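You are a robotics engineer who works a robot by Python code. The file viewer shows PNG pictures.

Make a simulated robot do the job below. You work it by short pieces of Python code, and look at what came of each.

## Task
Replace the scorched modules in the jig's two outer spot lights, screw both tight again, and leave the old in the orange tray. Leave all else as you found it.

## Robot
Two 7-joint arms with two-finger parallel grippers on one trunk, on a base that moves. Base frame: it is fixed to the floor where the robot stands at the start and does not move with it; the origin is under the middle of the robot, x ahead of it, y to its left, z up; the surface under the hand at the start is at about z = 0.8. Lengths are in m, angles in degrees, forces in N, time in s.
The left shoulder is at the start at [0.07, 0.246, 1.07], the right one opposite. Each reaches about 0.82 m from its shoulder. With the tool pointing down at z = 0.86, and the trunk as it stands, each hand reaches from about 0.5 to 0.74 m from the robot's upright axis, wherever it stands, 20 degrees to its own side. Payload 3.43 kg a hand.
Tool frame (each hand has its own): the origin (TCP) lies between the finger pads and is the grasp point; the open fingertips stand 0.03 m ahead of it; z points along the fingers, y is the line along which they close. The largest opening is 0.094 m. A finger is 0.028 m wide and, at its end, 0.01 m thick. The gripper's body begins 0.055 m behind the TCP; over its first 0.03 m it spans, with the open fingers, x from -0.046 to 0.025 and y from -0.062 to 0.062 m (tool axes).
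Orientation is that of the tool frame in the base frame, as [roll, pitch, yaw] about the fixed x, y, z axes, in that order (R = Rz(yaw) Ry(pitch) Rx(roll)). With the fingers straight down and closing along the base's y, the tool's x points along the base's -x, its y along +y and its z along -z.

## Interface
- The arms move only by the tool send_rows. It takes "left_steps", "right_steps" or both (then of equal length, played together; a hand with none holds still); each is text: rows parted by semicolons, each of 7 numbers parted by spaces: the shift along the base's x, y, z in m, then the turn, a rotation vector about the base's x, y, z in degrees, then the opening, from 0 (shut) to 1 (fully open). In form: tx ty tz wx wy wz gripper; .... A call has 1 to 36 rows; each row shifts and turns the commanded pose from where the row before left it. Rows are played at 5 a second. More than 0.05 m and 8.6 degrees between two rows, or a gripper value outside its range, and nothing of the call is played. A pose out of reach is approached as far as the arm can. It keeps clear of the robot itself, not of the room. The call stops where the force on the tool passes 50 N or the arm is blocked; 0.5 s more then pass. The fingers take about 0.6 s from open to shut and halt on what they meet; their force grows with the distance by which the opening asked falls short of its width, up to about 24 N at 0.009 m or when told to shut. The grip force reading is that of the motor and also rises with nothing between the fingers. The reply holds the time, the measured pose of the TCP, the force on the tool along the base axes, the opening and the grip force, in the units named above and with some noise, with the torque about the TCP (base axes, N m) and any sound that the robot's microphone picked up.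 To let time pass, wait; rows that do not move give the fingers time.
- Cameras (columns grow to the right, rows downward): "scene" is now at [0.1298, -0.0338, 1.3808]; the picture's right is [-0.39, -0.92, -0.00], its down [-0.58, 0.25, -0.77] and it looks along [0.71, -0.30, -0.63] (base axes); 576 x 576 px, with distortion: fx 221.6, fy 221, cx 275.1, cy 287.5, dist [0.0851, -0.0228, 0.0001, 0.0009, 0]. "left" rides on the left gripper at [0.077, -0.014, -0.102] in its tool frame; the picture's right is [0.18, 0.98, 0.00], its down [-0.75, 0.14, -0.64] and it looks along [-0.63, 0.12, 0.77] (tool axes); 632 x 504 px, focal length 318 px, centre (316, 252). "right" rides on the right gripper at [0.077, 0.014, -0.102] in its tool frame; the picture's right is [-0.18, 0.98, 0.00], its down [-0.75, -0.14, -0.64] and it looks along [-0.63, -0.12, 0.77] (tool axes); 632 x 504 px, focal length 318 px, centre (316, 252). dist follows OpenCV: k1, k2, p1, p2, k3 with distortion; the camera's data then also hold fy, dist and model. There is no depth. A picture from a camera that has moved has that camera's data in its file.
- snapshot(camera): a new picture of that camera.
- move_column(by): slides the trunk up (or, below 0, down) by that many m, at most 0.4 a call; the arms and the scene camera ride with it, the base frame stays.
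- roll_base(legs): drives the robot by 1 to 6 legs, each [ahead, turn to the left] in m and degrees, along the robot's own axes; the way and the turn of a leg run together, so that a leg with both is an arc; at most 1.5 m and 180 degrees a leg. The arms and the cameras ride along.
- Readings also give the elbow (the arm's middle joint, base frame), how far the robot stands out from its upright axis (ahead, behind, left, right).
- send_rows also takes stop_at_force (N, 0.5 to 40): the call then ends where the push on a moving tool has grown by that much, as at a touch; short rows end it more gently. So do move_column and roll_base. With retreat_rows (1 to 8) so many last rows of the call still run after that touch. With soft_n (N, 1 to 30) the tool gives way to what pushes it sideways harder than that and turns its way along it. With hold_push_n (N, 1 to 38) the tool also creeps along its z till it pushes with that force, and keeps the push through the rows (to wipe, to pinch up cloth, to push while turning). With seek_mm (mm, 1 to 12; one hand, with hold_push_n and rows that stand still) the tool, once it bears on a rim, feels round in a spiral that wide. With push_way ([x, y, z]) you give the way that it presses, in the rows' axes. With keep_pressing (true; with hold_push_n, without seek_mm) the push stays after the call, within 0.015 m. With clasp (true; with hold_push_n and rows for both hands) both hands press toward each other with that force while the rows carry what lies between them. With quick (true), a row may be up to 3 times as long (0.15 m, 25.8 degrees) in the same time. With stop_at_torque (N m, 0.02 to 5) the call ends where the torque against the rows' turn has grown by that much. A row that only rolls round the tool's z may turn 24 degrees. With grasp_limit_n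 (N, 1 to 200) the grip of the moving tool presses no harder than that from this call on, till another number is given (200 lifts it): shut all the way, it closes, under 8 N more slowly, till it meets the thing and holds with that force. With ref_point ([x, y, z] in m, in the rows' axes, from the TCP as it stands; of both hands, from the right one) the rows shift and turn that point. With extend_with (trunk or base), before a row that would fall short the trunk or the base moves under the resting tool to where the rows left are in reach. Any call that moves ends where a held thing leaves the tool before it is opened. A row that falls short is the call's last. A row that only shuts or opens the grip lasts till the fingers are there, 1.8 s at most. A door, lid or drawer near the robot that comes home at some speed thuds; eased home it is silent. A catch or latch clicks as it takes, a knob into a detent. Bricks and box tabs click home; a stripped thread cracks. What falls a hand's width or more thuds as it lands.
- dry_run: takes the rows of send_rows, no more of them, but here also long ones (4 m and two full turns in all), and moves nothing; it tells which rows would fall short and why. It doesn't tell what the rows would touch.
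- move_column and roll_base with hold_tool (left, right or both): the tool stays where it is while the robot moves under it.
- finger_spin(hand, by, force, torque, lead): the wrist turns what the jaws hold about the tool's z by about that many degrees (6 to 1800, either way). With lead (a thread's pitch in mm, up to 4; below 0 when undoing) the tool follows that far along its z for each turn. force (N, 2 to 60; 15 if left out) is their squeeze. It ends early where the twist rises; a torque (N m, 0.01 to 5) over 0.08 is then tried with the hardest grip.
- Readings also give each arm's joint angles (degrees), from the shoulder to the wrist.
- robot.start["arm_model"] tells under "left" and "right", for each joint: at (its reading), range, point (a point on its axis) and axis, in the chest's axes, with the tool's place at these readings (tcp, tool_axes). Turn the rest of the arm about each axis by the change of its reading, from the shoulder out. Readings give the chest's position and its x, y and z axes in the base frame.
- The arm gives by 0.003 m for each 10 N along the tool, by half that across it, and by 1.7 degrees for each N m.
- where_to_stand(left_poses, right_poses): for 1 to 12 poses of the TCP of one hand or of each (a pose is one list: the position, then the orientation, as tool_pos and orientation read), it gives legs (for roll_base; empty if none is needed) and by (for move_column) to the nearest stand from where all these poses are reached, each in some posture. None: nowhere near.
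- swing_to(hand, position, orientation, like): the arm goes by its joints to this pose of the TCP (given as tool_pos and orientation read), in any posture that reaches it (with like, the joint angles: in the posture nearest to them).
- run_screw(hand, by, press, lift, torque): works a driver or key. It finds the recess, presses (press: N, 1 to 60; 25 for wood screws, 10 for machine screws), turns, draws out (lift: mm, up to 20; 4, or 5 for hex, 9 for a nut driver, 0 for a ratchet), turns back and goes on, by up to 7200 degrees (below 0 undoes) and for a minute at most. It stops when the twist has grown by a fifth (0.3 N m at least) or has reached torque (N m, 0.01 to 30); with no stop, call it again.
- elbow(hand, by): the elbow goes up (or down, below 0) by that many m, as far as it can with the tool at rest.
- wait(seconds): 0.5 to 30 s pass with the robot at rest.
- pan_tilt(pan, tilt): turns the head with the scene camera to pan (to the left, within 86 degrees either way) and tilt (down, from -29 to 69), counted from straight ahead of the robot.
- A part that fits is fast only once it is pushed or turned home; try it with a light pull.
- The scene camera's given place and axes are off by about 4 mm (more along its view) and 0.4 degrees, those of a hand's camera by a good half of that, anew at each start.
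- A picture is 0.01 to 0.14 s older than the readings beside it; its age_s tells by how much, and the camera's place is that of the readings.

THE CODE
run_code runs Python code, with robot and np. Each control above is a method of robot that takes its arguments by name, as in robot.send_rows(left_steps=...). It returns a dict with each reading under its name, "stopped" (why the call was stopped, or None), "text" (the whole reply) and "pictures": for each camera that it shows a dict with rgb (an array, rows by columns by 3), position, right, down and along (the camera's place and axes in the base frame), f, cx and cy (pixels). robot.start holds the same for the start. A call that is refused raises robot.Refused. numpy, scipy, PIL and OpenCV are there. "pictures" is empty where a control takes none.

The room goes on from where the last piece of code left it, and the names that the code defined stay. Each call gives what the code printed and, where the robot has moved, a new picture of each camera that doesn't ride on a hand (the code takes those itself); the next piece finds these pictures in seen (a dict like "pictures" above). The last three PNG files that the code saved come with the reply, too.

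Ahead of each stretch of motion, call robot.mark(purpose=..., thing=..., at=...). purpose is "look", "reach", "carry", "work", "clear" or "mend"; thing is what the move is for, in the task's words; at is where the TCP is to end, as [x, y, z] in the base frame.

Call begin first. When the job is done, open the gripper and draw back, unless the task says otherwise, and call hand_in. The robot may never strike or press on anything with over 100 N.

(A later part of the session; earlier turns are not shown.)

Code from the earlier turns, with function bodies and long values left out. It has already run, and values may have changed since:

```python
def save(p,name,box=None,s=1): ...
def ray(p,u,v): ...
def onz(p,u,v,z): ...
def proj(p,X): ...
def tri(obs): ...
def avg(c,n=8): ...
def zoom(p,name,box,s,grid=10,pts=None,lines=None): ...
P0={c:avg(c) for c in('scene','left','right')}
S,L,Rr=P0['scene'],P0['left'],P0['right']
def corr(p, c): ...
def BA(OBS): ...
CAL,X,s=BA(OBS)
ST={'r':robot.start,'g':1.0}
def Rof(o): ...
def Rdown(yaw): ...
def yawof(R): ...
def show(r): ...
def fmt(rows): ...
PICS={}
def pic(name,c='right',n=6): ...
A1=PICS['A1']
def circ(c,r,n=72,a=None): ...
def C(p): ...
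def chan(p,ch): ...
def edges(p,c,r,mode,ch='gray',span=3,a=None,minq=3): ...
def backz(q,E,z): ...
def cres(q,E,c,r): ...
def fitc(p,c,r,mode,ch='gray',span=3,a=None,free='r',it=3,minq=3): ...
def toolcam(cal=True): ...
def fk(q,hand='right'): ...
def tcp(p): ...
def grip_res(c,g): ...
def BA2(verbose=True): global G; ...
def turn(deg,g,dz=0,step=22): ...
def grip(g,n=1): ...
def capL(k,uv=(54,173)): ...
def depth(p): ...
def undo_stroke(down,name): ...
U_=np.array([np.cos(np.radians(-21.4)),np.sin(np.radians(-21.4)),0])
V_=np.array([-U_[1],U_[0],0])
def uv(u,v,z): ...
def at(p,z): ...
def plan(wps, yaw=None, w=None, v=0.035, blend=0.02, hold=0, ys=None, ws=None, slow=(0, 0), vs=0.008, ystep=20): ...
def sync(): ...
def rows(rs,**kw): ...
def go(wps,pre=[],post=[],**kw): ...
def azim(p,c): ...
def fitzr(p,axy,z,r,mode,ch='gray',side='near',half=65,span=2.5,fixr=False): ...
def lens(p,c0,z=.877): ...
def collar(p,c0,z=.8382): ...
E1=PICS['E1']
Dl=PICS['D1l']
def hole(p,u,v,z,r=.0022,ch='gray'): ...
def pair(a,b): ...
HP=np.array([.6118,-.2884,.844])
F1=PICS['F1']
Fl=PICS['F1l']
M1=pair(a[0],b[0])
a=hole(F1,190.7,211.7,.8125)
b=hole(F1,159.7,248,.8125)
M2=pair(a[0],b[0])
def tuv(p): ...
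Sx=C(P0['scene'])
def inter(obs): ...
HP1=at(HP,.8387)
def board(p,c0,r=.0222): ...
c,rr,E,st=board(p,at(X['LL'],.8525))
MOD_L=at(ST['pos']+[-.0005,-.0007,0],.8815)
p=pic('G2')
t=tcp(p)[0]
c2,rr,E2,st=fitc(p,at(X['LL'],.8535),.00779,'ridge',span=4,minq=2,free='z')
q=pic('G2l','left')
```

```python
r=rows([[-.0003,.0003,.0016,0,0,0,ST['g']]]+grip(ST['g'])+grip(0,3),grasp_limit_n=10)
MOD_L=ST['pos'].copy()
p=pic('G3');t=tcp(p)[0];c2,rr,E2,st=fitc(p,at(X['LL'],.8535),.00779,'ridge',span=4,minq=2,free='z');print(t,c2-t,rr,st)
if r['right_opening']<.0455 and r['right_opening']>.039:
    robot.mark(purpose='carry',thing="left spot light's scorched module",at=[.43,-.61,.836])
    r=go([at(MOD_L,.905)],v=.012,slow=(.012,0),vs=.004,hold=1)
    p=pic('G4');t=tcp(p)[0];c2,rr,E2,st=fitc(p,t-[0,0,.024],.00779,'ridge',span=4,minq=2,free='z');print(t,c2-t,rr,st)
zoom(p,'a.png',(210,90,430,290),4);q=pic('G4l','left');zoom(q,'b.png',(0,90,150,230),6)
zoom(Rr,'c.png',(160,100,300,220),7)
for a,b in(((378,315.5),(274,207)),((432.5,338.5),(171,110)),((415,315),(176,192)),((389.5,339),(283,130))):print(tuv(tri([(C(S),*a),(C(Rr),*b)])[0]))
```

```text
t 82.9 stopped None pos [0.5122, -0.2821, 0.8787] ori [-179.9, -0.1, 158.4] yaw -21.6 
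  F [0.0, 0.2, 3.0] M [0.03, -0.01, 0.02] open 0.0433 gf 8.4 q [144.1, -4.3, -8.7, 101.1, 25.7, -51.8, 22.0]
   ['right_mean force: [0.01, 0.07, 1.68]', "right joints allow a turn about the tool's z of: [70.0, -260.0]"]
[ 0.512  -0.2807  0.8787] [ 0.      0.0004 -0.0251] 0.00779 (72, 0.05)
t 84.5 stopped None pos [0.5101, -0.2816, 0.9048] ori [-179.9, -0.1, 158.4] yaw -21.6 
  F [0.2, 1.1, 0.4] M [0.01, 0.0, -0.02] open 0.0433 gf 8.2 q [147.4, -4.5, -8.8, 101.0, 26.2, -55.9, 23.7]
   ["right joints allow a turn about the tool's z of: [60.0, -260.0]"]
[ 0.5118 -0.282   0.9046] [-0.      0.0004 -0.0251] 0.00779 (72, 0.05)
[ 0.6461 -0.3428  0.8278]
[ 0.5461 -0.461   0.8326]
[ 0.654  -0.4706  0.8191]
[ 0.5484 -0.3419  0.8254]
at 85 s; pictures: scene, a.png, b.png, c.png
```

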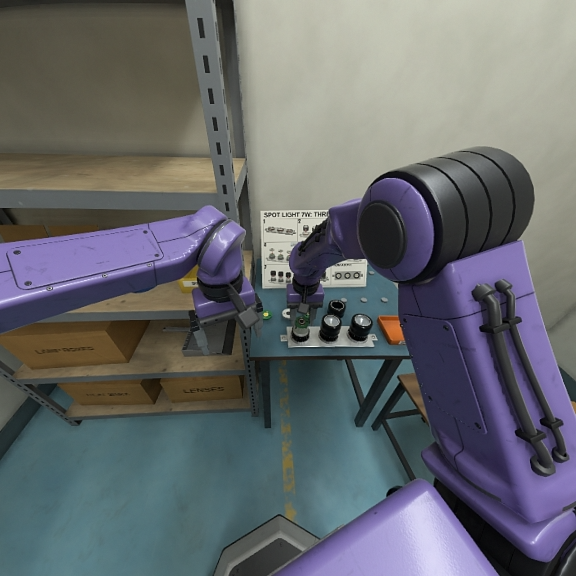

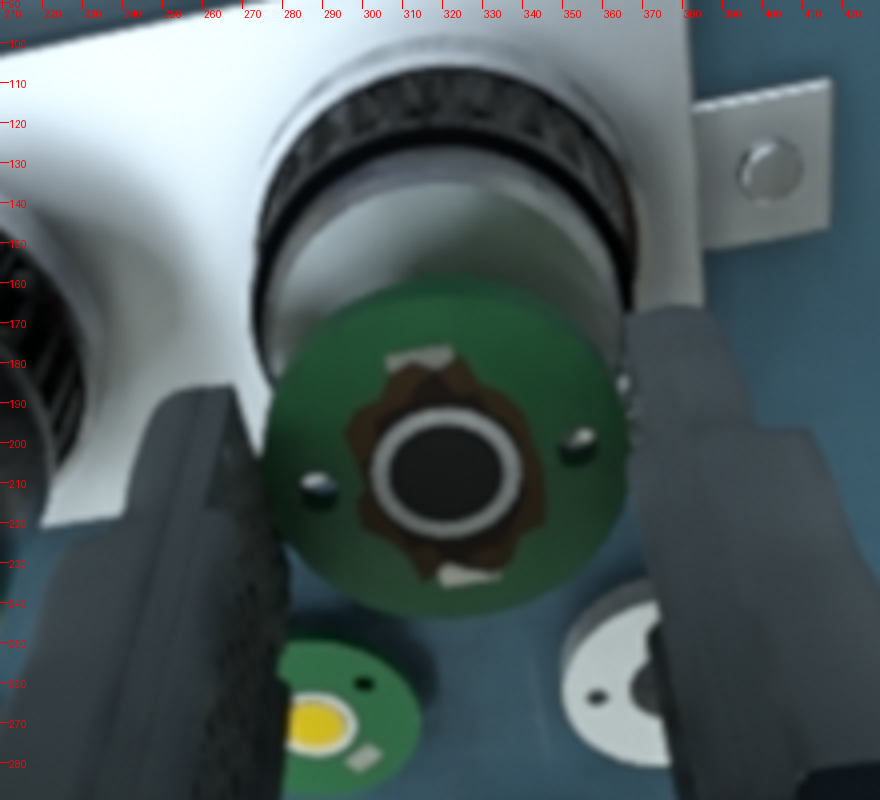

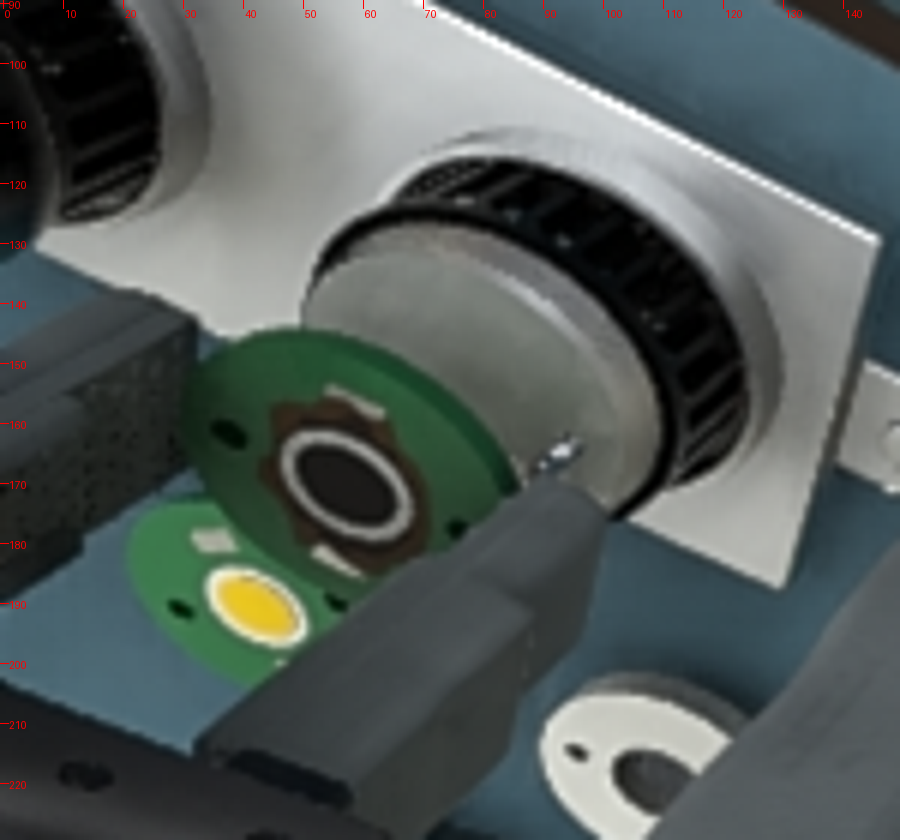

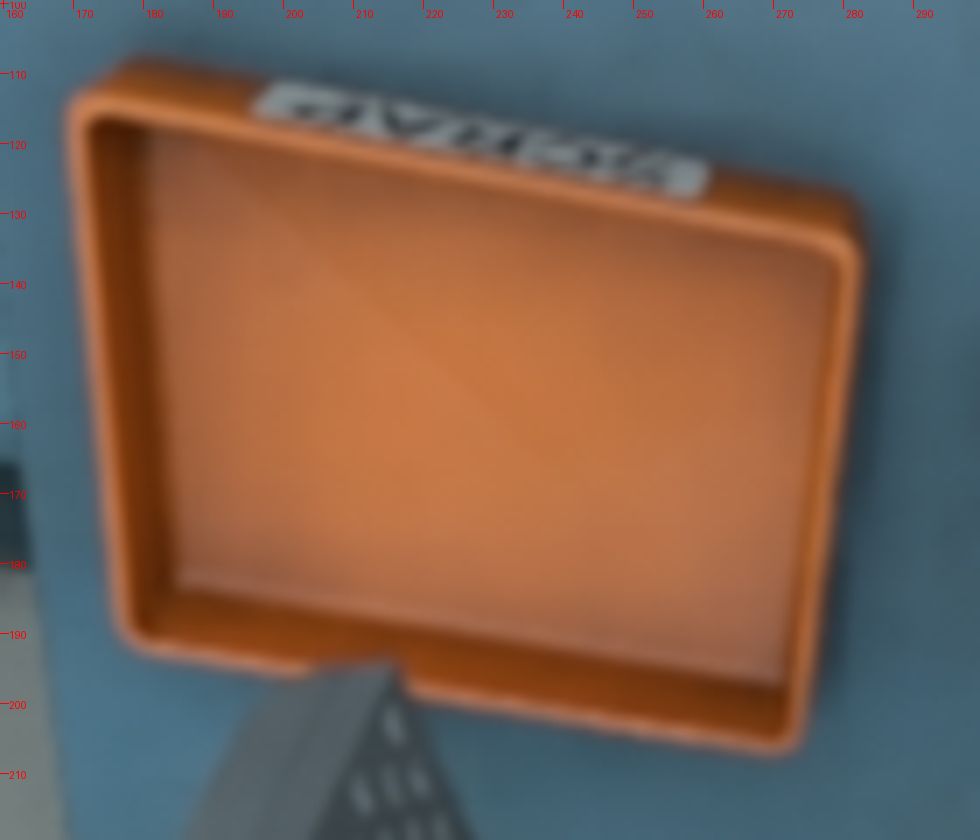

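```python
cs=np.array([tuv(onz(C(Rr),u,v,.82)) for u,v in((170,113),(282,134.5),(273,207),(176.5,191.5))]);print(cs,[tuv(onz(C(Rr),u,v,.803)) for u,v in((184.5,183),(271,197.5))])
TC=cs.mean(0);T1=uv(TC[0]+.022,TC[1]-.008,.84);T2=uv(TC[0]-.022,TC[1]+.012,.84)
robot.mark(purpose='carry',thing="left spot light's scorched module",at=list(at(T1,.834)))
r=go([at(MOD_L,.945),at(T1,.94),T1],v=.04,blend=.04)
r=rows([[0,0,-.0015,0,0,0,0]]*7,stop_at_force=2)
p=pic('H1');save(p,'a.png',s=1.5);q=pic('H1l','left');zoom(q,'b.png',(40,105,135,190),10);s_=pic('H1s','scene');zoom(s_,'c.png',(200,120,440,380),4,grid=20)
```

```text
[[ 0.5528 -0.4681  0.82  ]
 [ 0.553  -0.3441  0.82  ]
 [ 0.652  -0.3442  0.82  ]
 [ 0.6522 -0.4697  0.82  ]] [array([ 0.6479, -0.4645,  0.803 ]), array([ 0.6482, -0.3492,  0.803 ])]
t 87.9 stopped None pos [0.4281, -0.6148, 0.8378] ori [-179.9, 0.0, 158.5] yaw -21.5 
  F [0.0, 0.9, -0.9] M [0.02, 0.03, 0.01] open 0.0433 gf 8.3 q [139.6, 34.8, -31.9, 80.4, 12.6, -56.4, -7.6]
   ["right joints allow a turn about the tool's z of: [200.0, -210.0]"]
t 89.6 stopped stopped in row 6 (right hand): the force on the tool changed by as much as was asked; the commanded pose now lies on the row's line, as far along as the tool got pos [0.4301, -0.6152, 0.8338] ori [-180.0, 0.0, 158.5] yaw -21.5 
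  F [-0.4, 0.5, 0.7] M [-0.02, 0.0, 0.0] open 0.0433 gf 8.5 q [138.8, 35.3, -31.4, 79.8, 12.7, -56.3, -7.7]
   ["right joints allow a turn about the tool's z of: [200.0, -210.0]", "stopped in row 6 (right hand): the force on the tool changed by as much as was asked; the commanded pose now lies on the row's line, as far along as the tool got"]
at 90 s; pictures: scene, a.png, b.png, c.png
```

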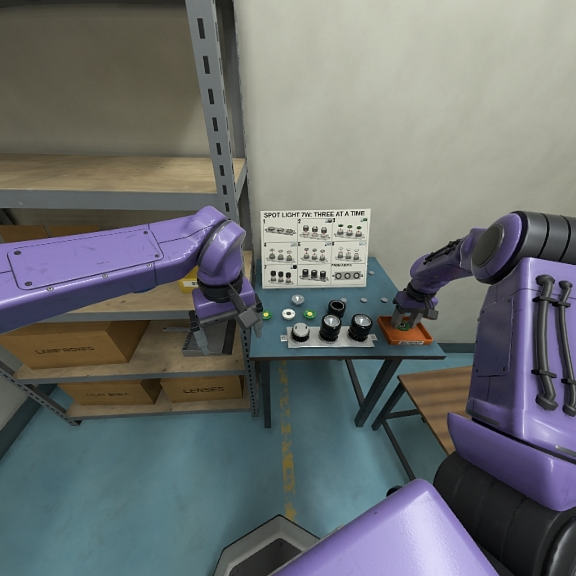

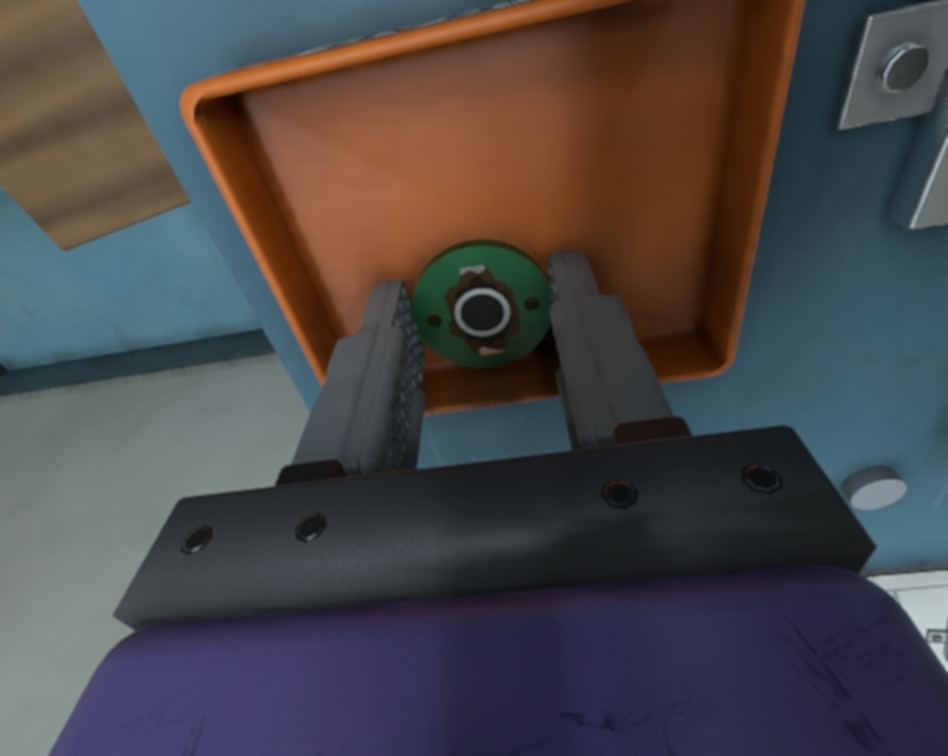

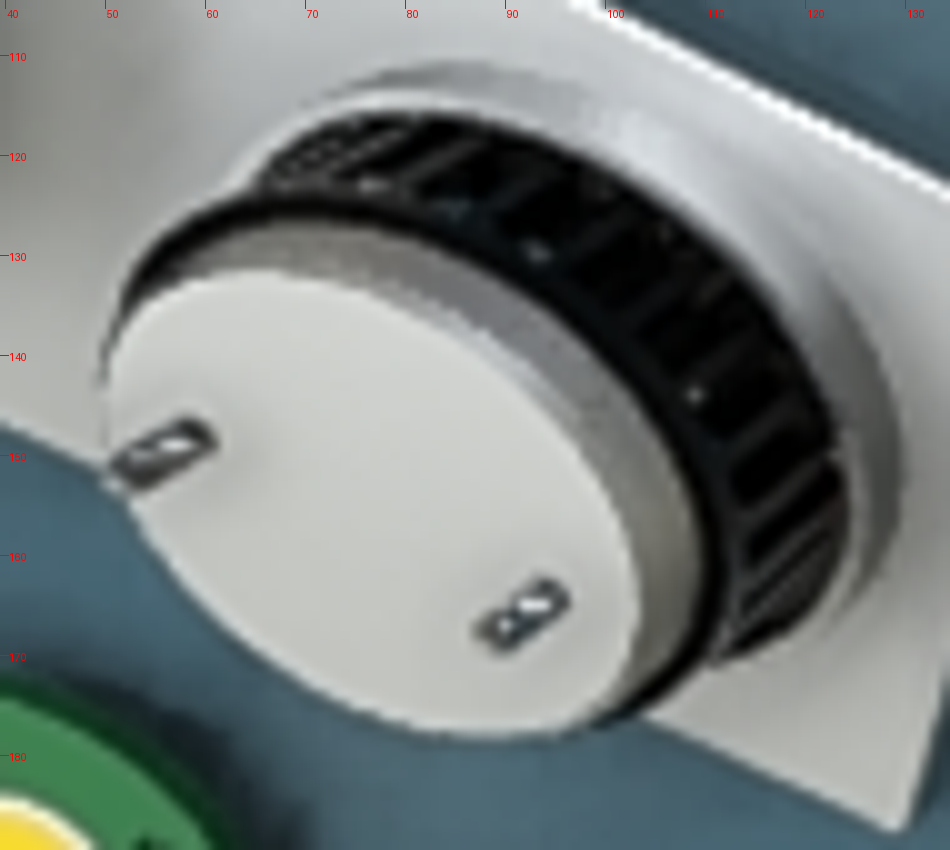

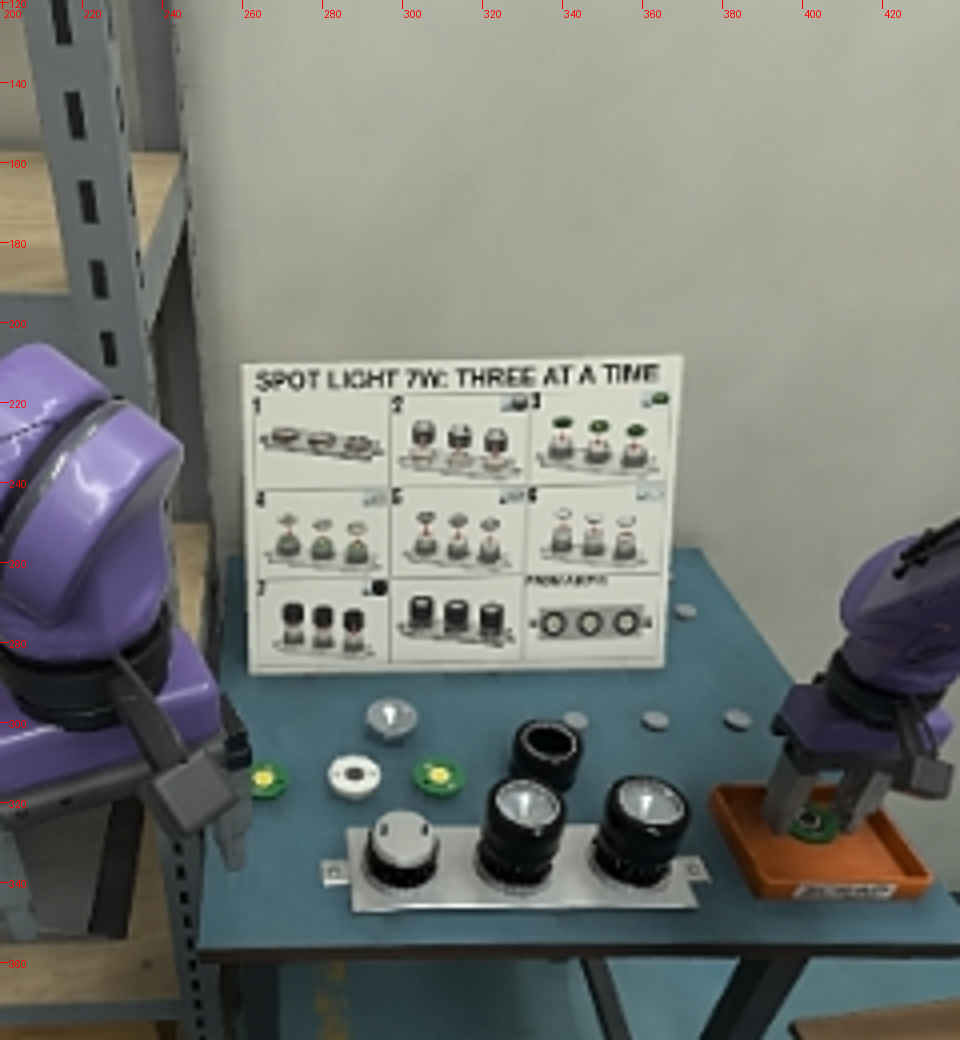

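```python
Hl=PICS['H1l']
for u,v in((210,283),(240,205)):
    o,d=ray(C(Hl),u,v);print([tuv(o+d*(uu-o@U_)/(d@U_)) for uu in(.666,.70)])
robot.mark(purpose='clear',thing="left spot light's scorched module",at=list(at(T1,.93)))
ST['pos']=at(T1,.8338);ST['yaw']=-21.4
rows(grip(.056/.094))
m1=M1['mid']+[.0005,-.0005,0]
robot.mark(purpose='reach',thing="new module",at=list(at(m1,.838)))
pre=at(m1-.015*V_,.868)
rs=plan([at(T1,.935),uv(.674,-.12,.925),pre],blend=.05,hold=2);print(robot.dry_run(right_steps=fmt(rs))['text'])
r=rows(rs)
p=pic('I1');t=tcp(p)[0];print(t,tuv(t));save(p,'a.png',s=2);q=pic('I1l','left');save(q,'b.png',s=1.5);s_=pic('I1s','scene');zoom(s_,'c.png',(215,215,335,345),8)
```

```text
[array([0.666 , 0.0928, 0.8594]), array([0.7   , 0.0972, 0.829 ])]
[array([0.666 , 0.097 , 0.6696]), array([0.7   , 0.1019, 0.6188])]
t 90.2 stopped None pos [0.4302, -0.6153, 0.8338] ori [-180.0, 0.0, 158.5] yaw -21.5 
  F [0.6, -0.2, 0.6] M [0.01, -0.01, -0.03] open 0.0566 gf 0.2 q [138.8, 35.3, -31.4, 79.8, 12.7, -56.3, -7.8]
   ['right_mean force: [-0.07, 0.32, 0.45]', "right joints allow a turn about the tool's z of: [200.0, -210.0]"]
every row is in reach
t 93.9 stopped None pos [0.6358, -0.2283, 0.8672] ori [-179.8, -0.2, 158.4] yaw -21.6 
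  F [-0.2, -0.5, -0.6] M [0.01, 0.01, -0.01] open 0.0559 gf 0.1 q [121.7, -6.2, -6.1, 61.9, 29.3, -71.2, 38.6]
   ['right_mean force: [0.3, 0.3, -0.13]', "right joints allow a turn about the tool's z of: [140.0, -250.0]"]
[ 0.6362 -0.227   0.8676] [0.6752 0.0208 0.8676]
at 94 s; pictures: scene, a.png, b.png, c.png
```

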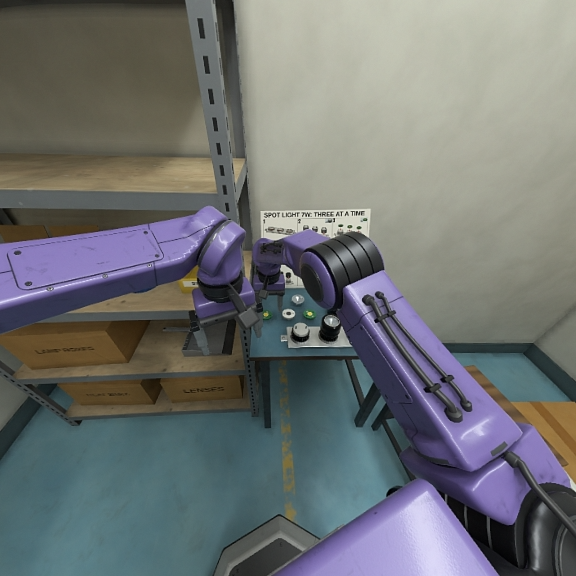

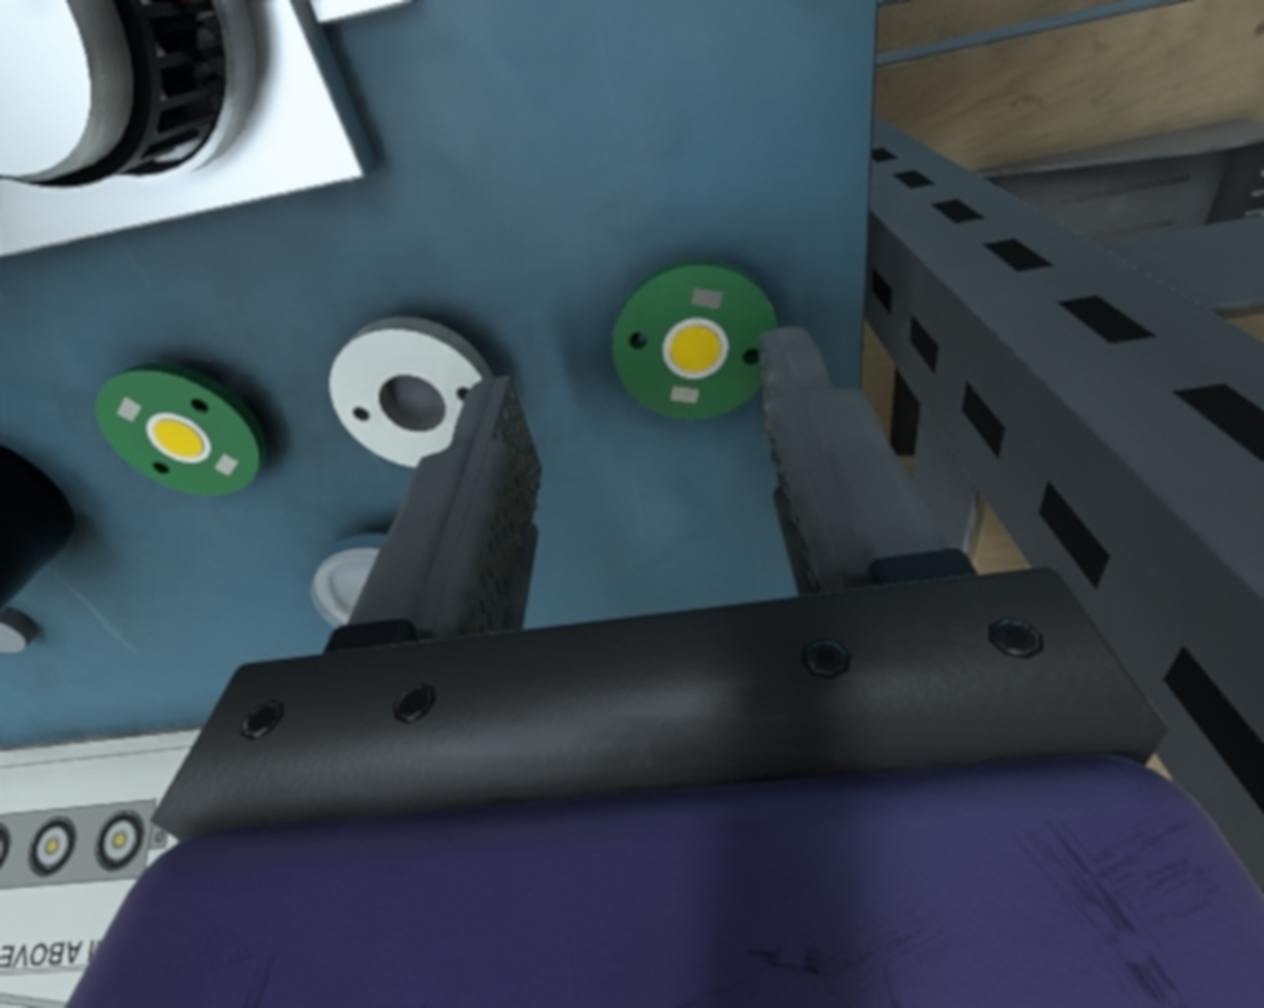

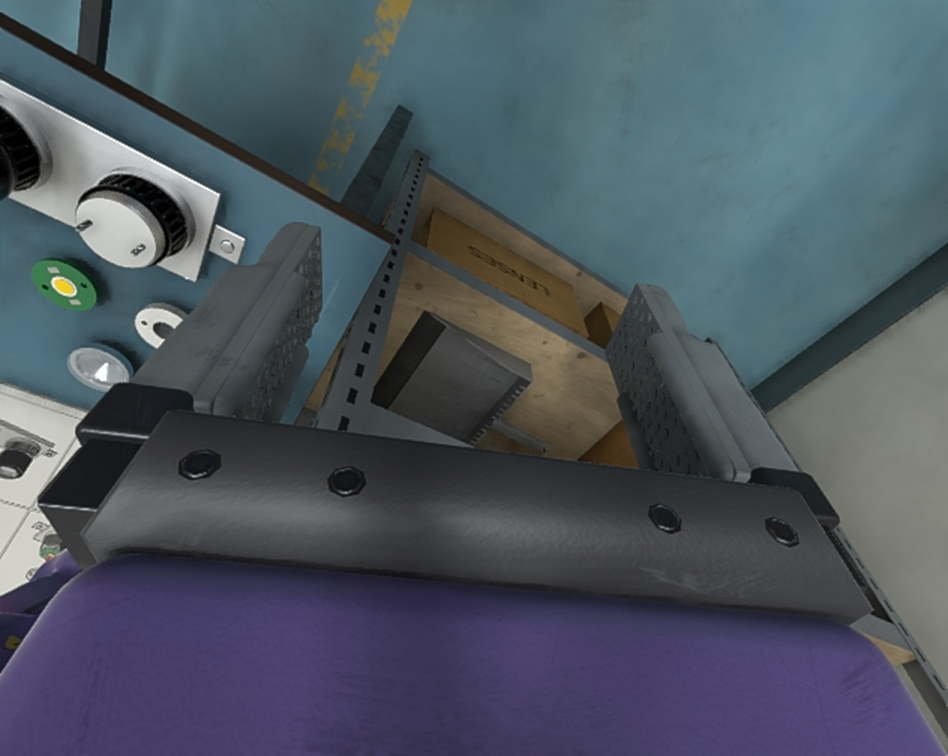

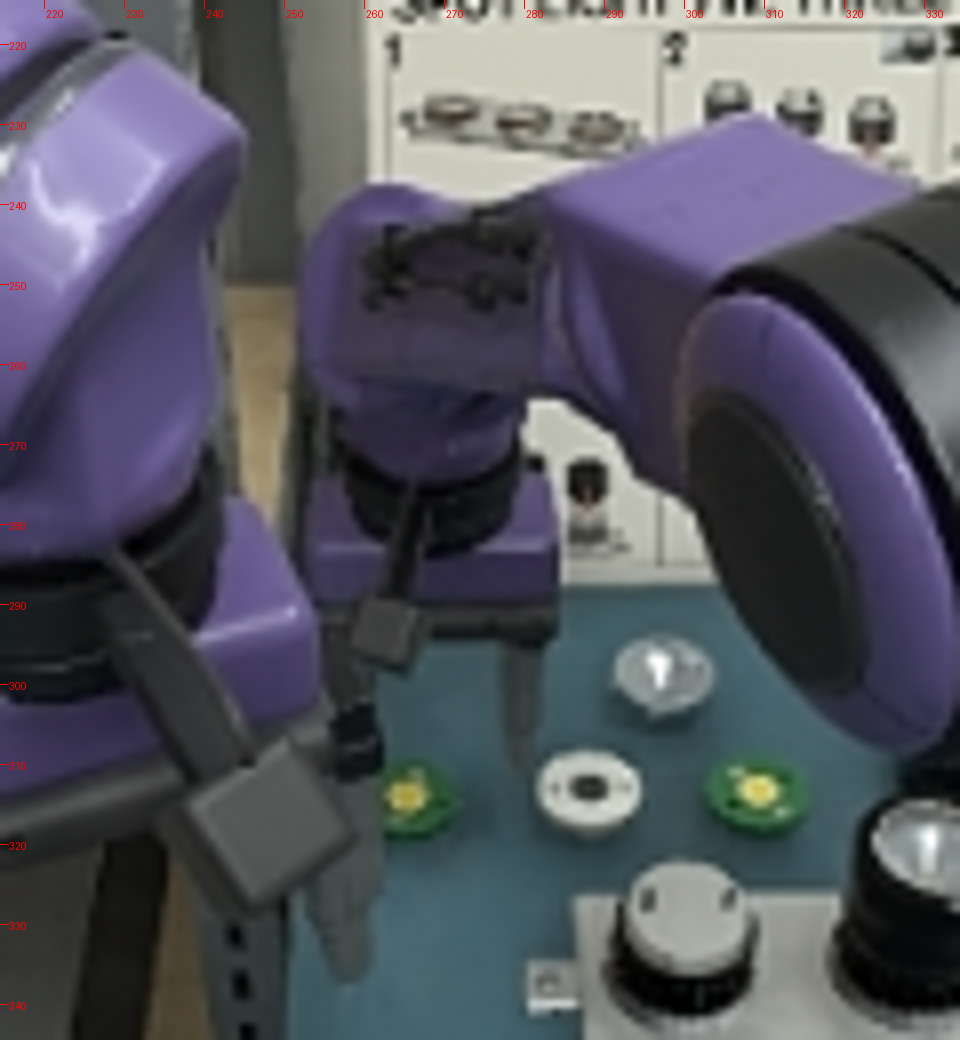

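```python
def led(p,c0,span=4):
    c,rr,E,st=fitc(p,c0,.0062,'fall','yellow',span=span+2,minq=3)
    c2,rr,E2,st=fitc(p,c,.00779,'ridge',span=2.5,minq=2,free='z');return c2,st
def chan(p,ch):
    im=p['rgb'].astype(float)
    return {'gray':lambda:im.mean(2),'green':lambda:im[...,1]-im[...,2],'gr':lambda:im[...,1]-.5*(im[...,0]+im[...,2]),'yellow':lambda:im[...,0]-im[...,2],'red':lambda:im[...,0],'blue':lambda:im[...,2]}[ch]()
def holes(p,c,ang,ch='gray'):
    d=.0155*np.array([np.cos(np.radians(ang)),np.sin(np.radians(ang)),0]);u=proj(C(p),[c+d,c-d])
    a=hole(p,*u[0],c[2]);b=hole(p,*u[1],c[2]);return pair(a[0],b[0]),a[2],b[2]
def module(p,c0,ang):
    c,rr,E,st=fitc(p,c0+[0,0,.001],.0062,'fall','yellow',span=6,minq=3)
    b,rb,E,st=board(p,at(c,c0[2]));h=holes(p,b,ang);t=tcp(p)[0]
    print('led',c-t,rr,'board',b-t,rb,st,'holes',h[0]['mid']-t,h[0]['d'],h[0]['ang'],'yaw',yawof(tcp(p)[1]),'tcp',t);return b,h
I1=PICS['I1'];b,h=module(I1,M1['mid'],49.56)
tgt=at(ST['pos']+b-tcp(I1)[0],.839)
r=go([at(tgt,.856),tgt],v=.012,blend=.01,w=.053,hold=2)
p=pic('I2');b,h=module(p,M1['mid'],49.56);zoom(p,'a.png',(210,120,430,290),5,pts=h[1:])
for k in('G3','G4'):
    q=PICS[k];t=tcp(q)[0];c,rb,E,st=board(q,t-[0,0,.0262]);print(k,c-t,rb,st)
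```

```text
led [ 0.0047  0.0142 -0.0541] 0.006561570611855219 board [ 0.0051  0.0139 -0.0551] 0.02203897078105478 (42, 0.2) holes [ 0.0051  0.0141 -0.0551] 0.03108 49.35 yaw -21.575322572698372 tcp [ 0.6362 -0.227   0.8676]
t 95.4 stopped None pos [0.64, -0.2155, 0.8379] ori [-180.0, -0.1, 158.5] yaw -21.5 
  F [-0.1, 0.2, 0.3] M [0.0, 0.01, 0.04] open 0.0531 gf 0.1 q [117.3, -7.3, -5.8, 58.9, 28.9, -69.4, 39.3]
   ['right_mean force: [0.08, 0.05, -0.17]', "right joints allow a turn about the tool's z of: [140.0, -240.0]"]
led [-0.0006  0.0004 -0.0254] 0.006595452582815475 board [-0.0004  0.0003 -0.0264] 0.02223195467388875 (47, 0.23) holes [-0.0002  0.0002 -0.0264] 0.03122 49.43 yaw -21.58651214352917 tcp [ 0.6411 -0.2132  0.8389]
G3 [ 0.0005  0.0001 -0.0262] 0.02186033287928038 (38, 0.29)
G4 [ 0.0007 -0.0002 -0.0262] 0.021720438152170108 (38, 0.29)
at 95 s; pictures: scene, a.png
```

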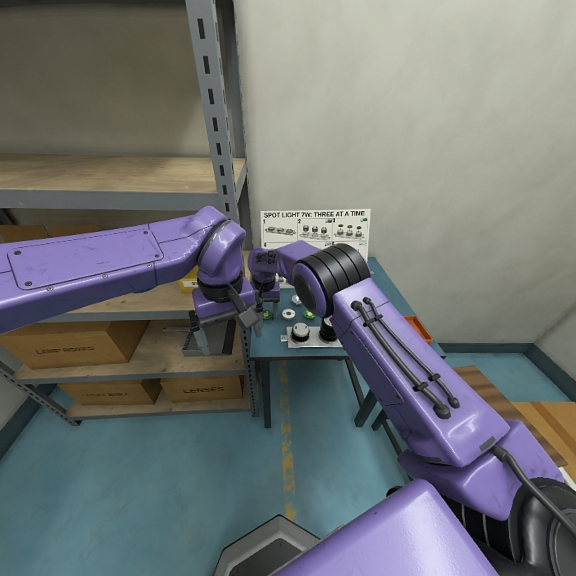

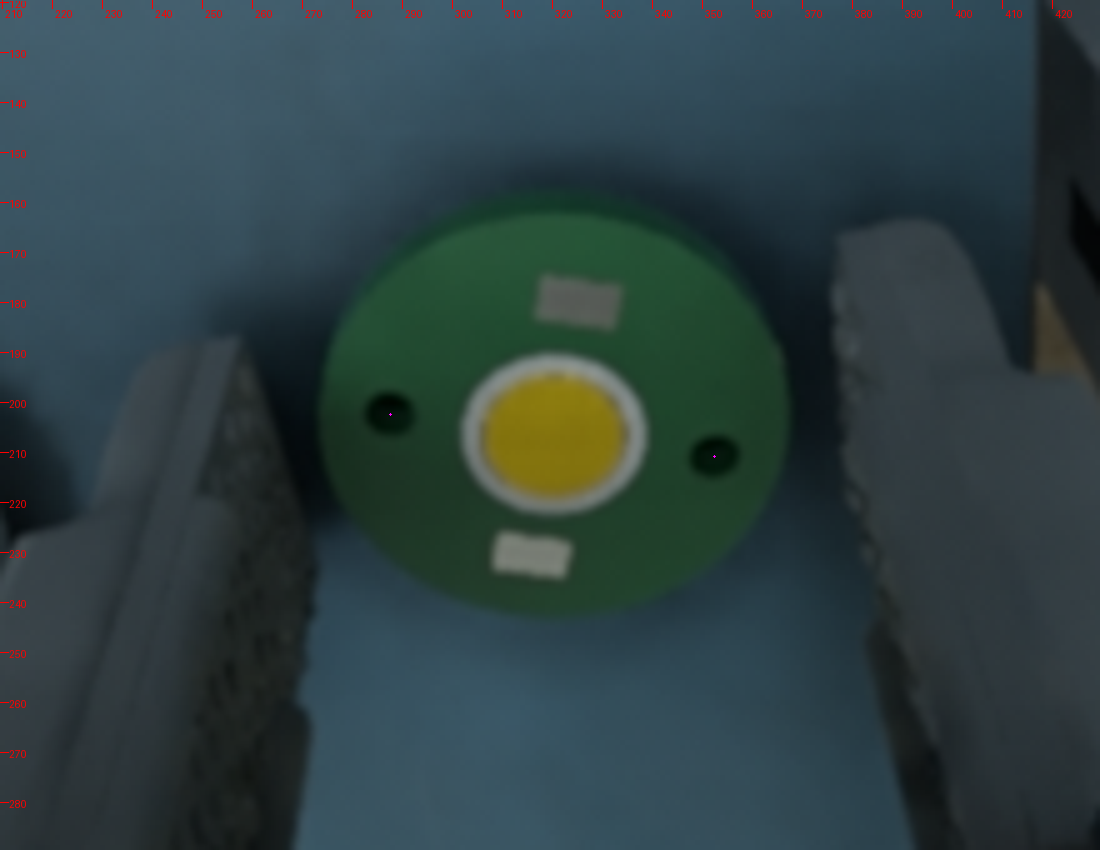

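```python
print(pair(onz(C(Hl),94,164.3,.848),onz(C(Hl),58.7,148.3,.848)),pair(onz(C(PICS['G2']),355,211.5,.8585),onz(C(PICS['G2']),287.3,223,.8585)))
q=PICS['G4'];print(holes(q,tcp(q)[0]+[0,.0003,-.0262],69.7)[0])
r=rows(grip(0,3),grasp_limit_n=10)
over=np.array([.5122,-.2815,.8935])
robot.mark(purpose='carry',thing="new module",at=list(at(over,.879)))
s0=ST['pos'].copy()
r=go([at(s0,.86),at(s0-.04*V_-.02*U_,.908),at(over,.908),over],yaw=-1.2,ys=(.05,.015),v=.03,slow=(.008,.01),vs=.006,hold=3)
p=pic('J1');t=tcp(p)[0];b,h=module(p,t-[0,0,.0262],69.6);cc=collar(p,X['LL']);print(cc,'err',cc[0]-h[0]['mid'])
zoom(p,'a.png',(210,90,430,290),5,pts=h[1:]);q=pic('J1l','left');zoom(q,'b.png',(0,90,150,230),6)
```

```text
{'mid': array([ 0.512 , -0.2819,  0.848 ]), 'd': np.float64(0.03078), 'ang': np.float64(69.1)} {'mid': array([ 0.5125, -0.281 ,  0.8585]), 'd': np.float64(0.03136), 'ang': np.float64(69.63)}
{'mid': array([ 0.5124, -0.282 ,  0.8784]), 'd': np.float64(0.0314), 'ang': np.float64(70.77)}
t 97.2 stopped None pos [0.6404, -0.2158, 0.8381] ori [-180.0, -0.1, 158.5] yaw -21.5 
  F [-0.1, -0.5, -0.7] M [0.01, 0.0, 0.0] open 0.0429 gf 9.7 q [117.2, -7.2, -5.8, 58.7, 29.0, -69.6, 39.4]
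   ['right_mean force: [0.03, -0.1, 0.01]', "right joints allow a turn about the tool's z of: [140.0, -240.0]"]
t 100.1 stopped None pos [0.5117, -0.2822, 0.8939] ori [-179.8, -0.1, 178.8] yaw -1.2 
  F [0.7, -0.7, 0.1] M [-0.06, -0.02, 0.02] open 0.0429 gf 9.1 q [146.5, -0.9, -6.1, 101.1, 19.5, -53.4, 7.0]
   ['right_mean force: [-0.6, 0.07, -0.09]', "right joints allow a turn about the tool's z of: [90.0, -240.0]"]
led [-0.001   0.0004 -0.0252] 0.0066050756692883185 board [-0.0001  0.0004 -0.0262] 0.021424826603305164 (38, 0.23) holes [-0.0007  0.0004 -0.0262] 0.03112 69.59 yaw -1.3085810798700854 tcp [ 0.5125 -0.2805  0.8944]
(array([ 0.5122, -0.2809,  0.8382]), 51, np.float64(0.20511024992419827)) err [ 0.0004 -0.0008 -0.03  ]
at 100 s; pictures: scene, a.png, b.png
```

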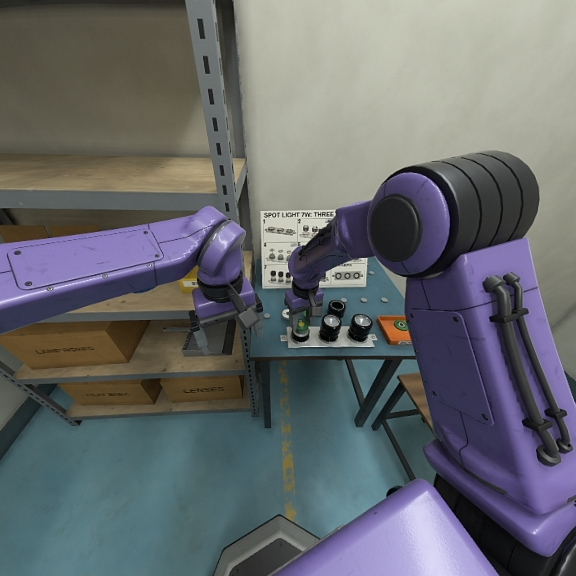

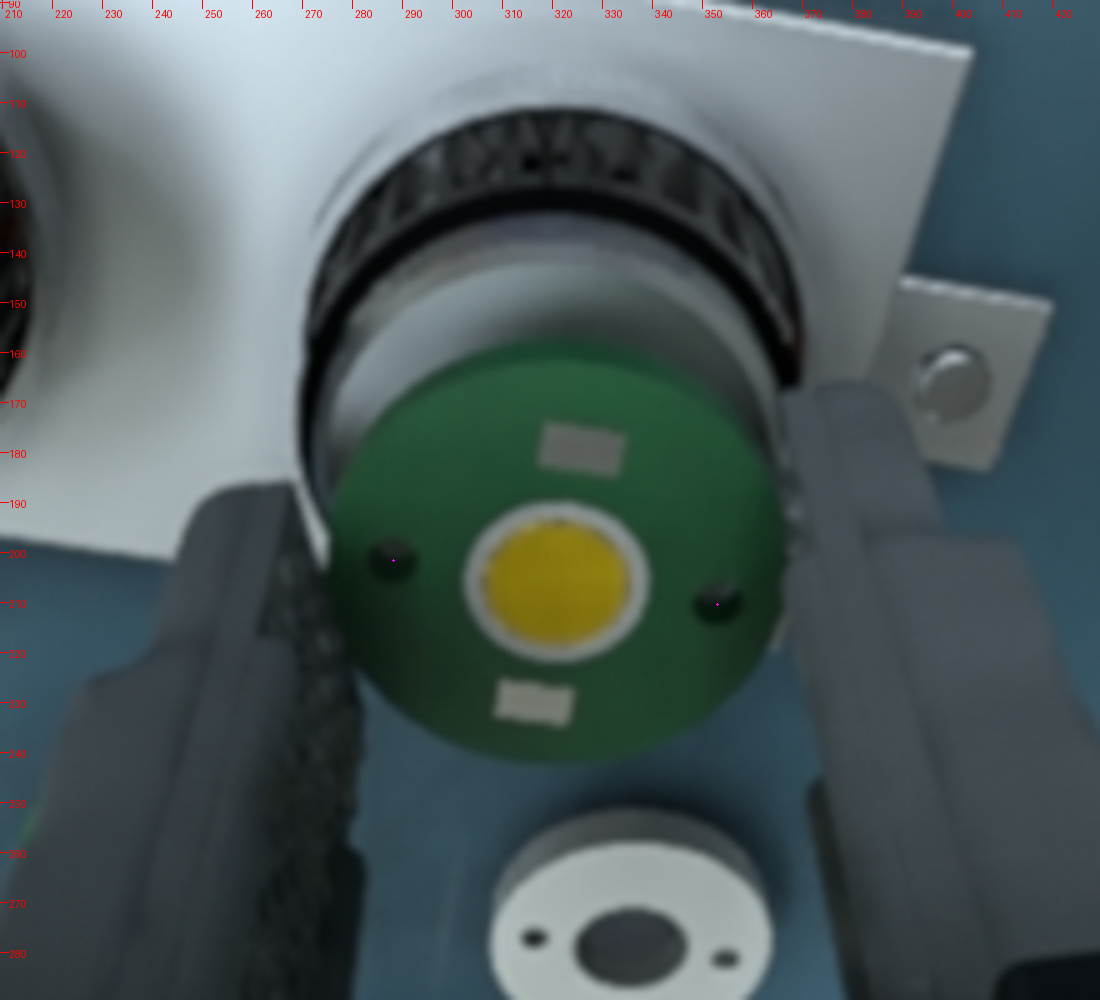

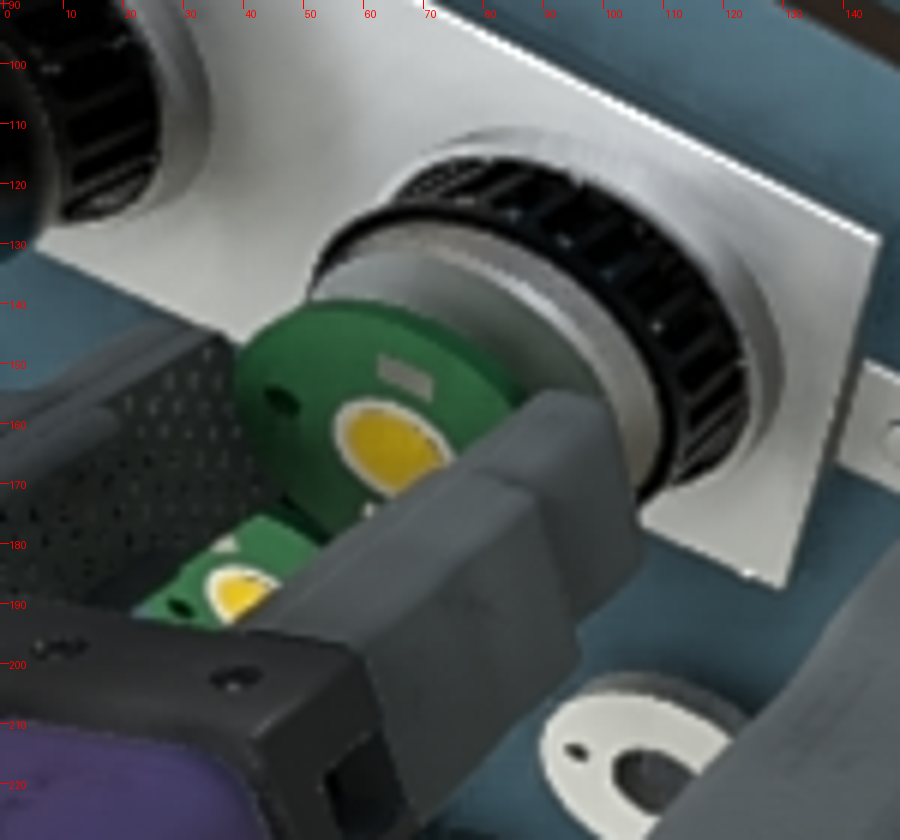

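```python
r=rows([[.0005,-.0008,-.0025,0,0,0,0]]+grip(0,2))
p=pic('J2');t=tcp(p)[0];b,h=module(p,t-[0,0,.0262],69.6);cc=collar(p,X['LL']);err=cc[0]-h[0]['mid'];print('err',err)
if np.linalg.norm(err[:2])<.0007:
    r=rows([[0,0,-.001,0,0,0,0]]*14+grip(0,2),stop_at_force=2.5)
    p=pic('J3');t=tcp(p)[0];print(t,led(p,t-[0,0,.0252])[0]-t,collar(p,X['LL'])[0]-t)
zoom(p,'a.png',(210,90,430,290),5);q=pic('J3l','left');zoom(q,'b.png',(0,90,150,230),6)
```

```text
t 101.0 stopped None pos [0.5109, -0.2828, 0.8915] ori [-179.8, -0.1, 178.8] yaw -1.2 
  F [-0.3, 0.1, -0.7] M [0.02, 0.01, 0.02] open 0.0429 gf 9.7 q [146.2, -0.8, -6.2, 101.1, 19.4, -53.0, 6.8]
   ['right_mean force: [0.5, -0.07, -0.38]', "right joints allow a turn about the tool's z of: [90.0, -240.0]"]
led [-0.001   0.0004 -0.0252] 0.006612462639890432 board [-0.0002  0.0004 -0.0262] 0.02148139881006781 (38, 0.27) holes [-0.0006  0.0004 -0.0262] 0.03118 69.63 yaw -1.3320911954953054 tcp [ 0.5114 -0.2828  0.892 ]
err [ 0.0007  0.0004 -0.0276]
at 101 s; pictures: scene, a.png, b.png
```

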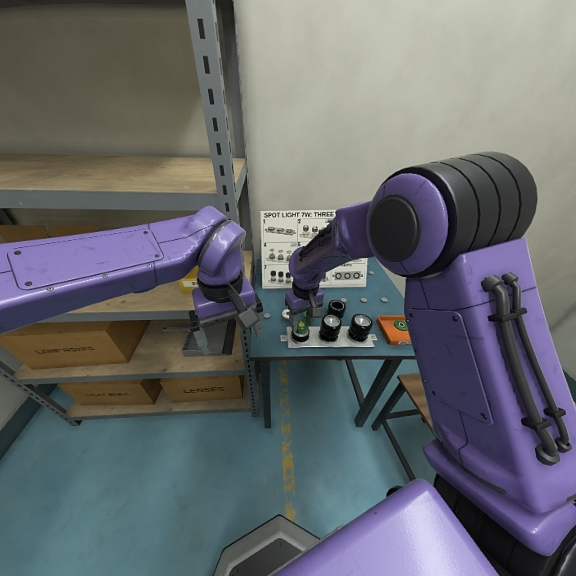

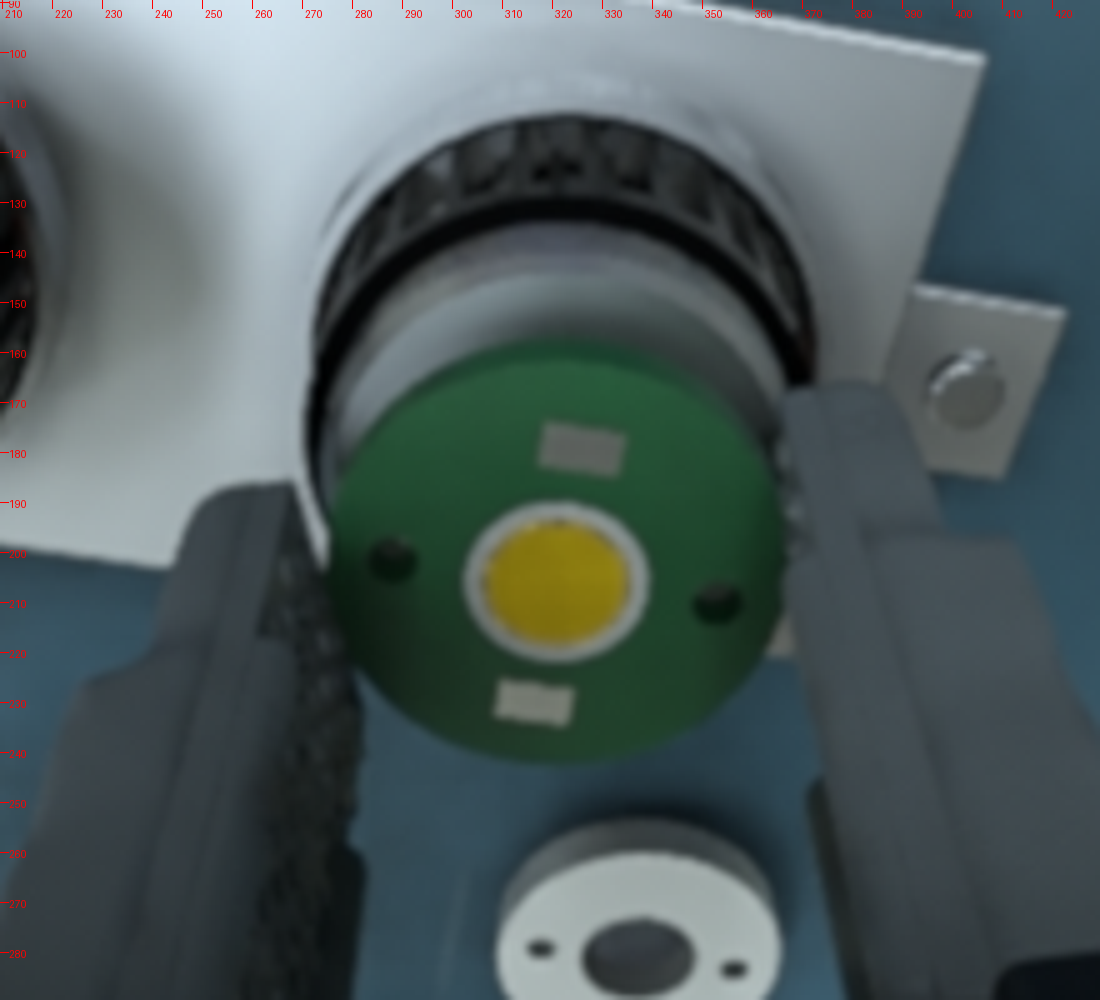

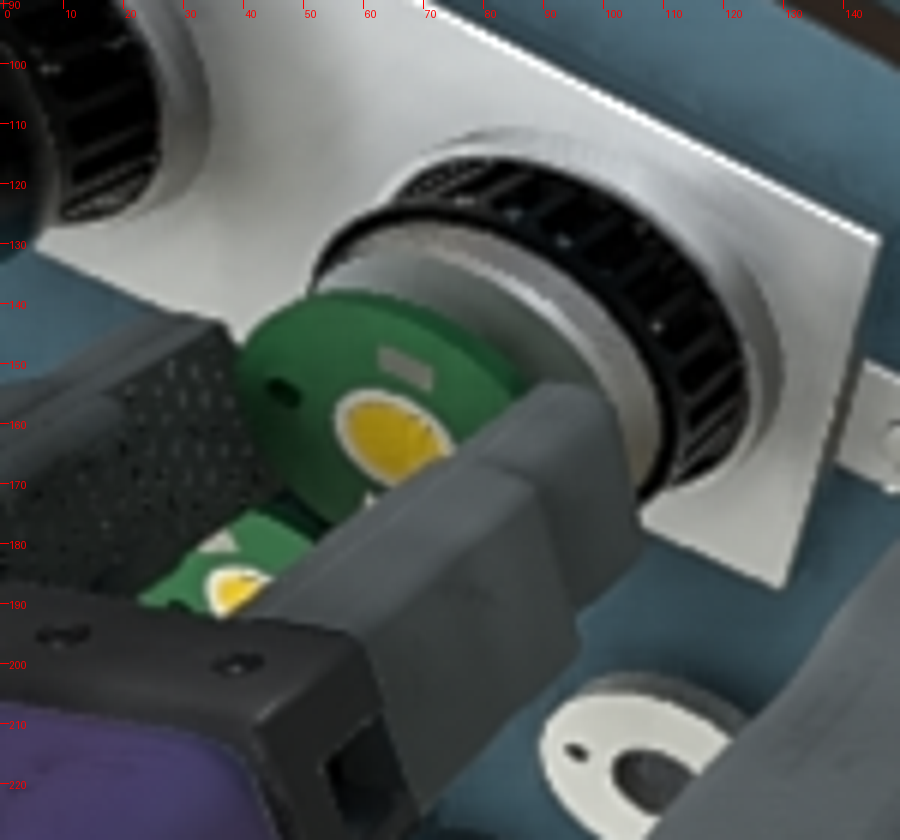

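```python
r=rows([[.0006,.0002,-.0005,0,0,0,0]]+[[0,0,-.001,0,0,0,0]]*14+grip(0,2),stop_at_force=2.5)
p=pic('J3');t=tcp(p)[0];print(t,led(p,t-[0,0,.0252])[0]-t,collar(p,X['LL'])[0]-t)
zoom(p,'a.png',(210,90,430,290),5);q=pic('J3l','left');zoom(q,'b.png',(0,90,150,230),6)
```

```text
t 104.8 stopped stopped in row 16 (right hand): the force on the tool changed by as much as was asked; the commanded pose now lies on the row's line, as far along as the tool got pos [0.5127, -0.283, 0.8788] ori [-179.7, -0.1, 178.8] yaw -1.2 
  F [0.9, 0.2, -0.1] M [-0.01, 0.0, -0.01] open 0.0429 gf 9.0 q [144.5, -0.7, -6.1, 100.9, 19.0, -51.3, 6.3]
   ["right joints allow a turn about the tool's z of: [90.0, -240.0]", "stopped in row 16 (right hand): the force on the tool changed by as much as was asked; the commanded pose now lies on the row's line, as far along as the tool got"]
[ 0.5131 -0.2816  0.8797] [-0.0003  0.0004 -0.0265] [-0.0003  0.0001 -0.0415]
at 105 s; pictures: scene, a.png, b.png
```

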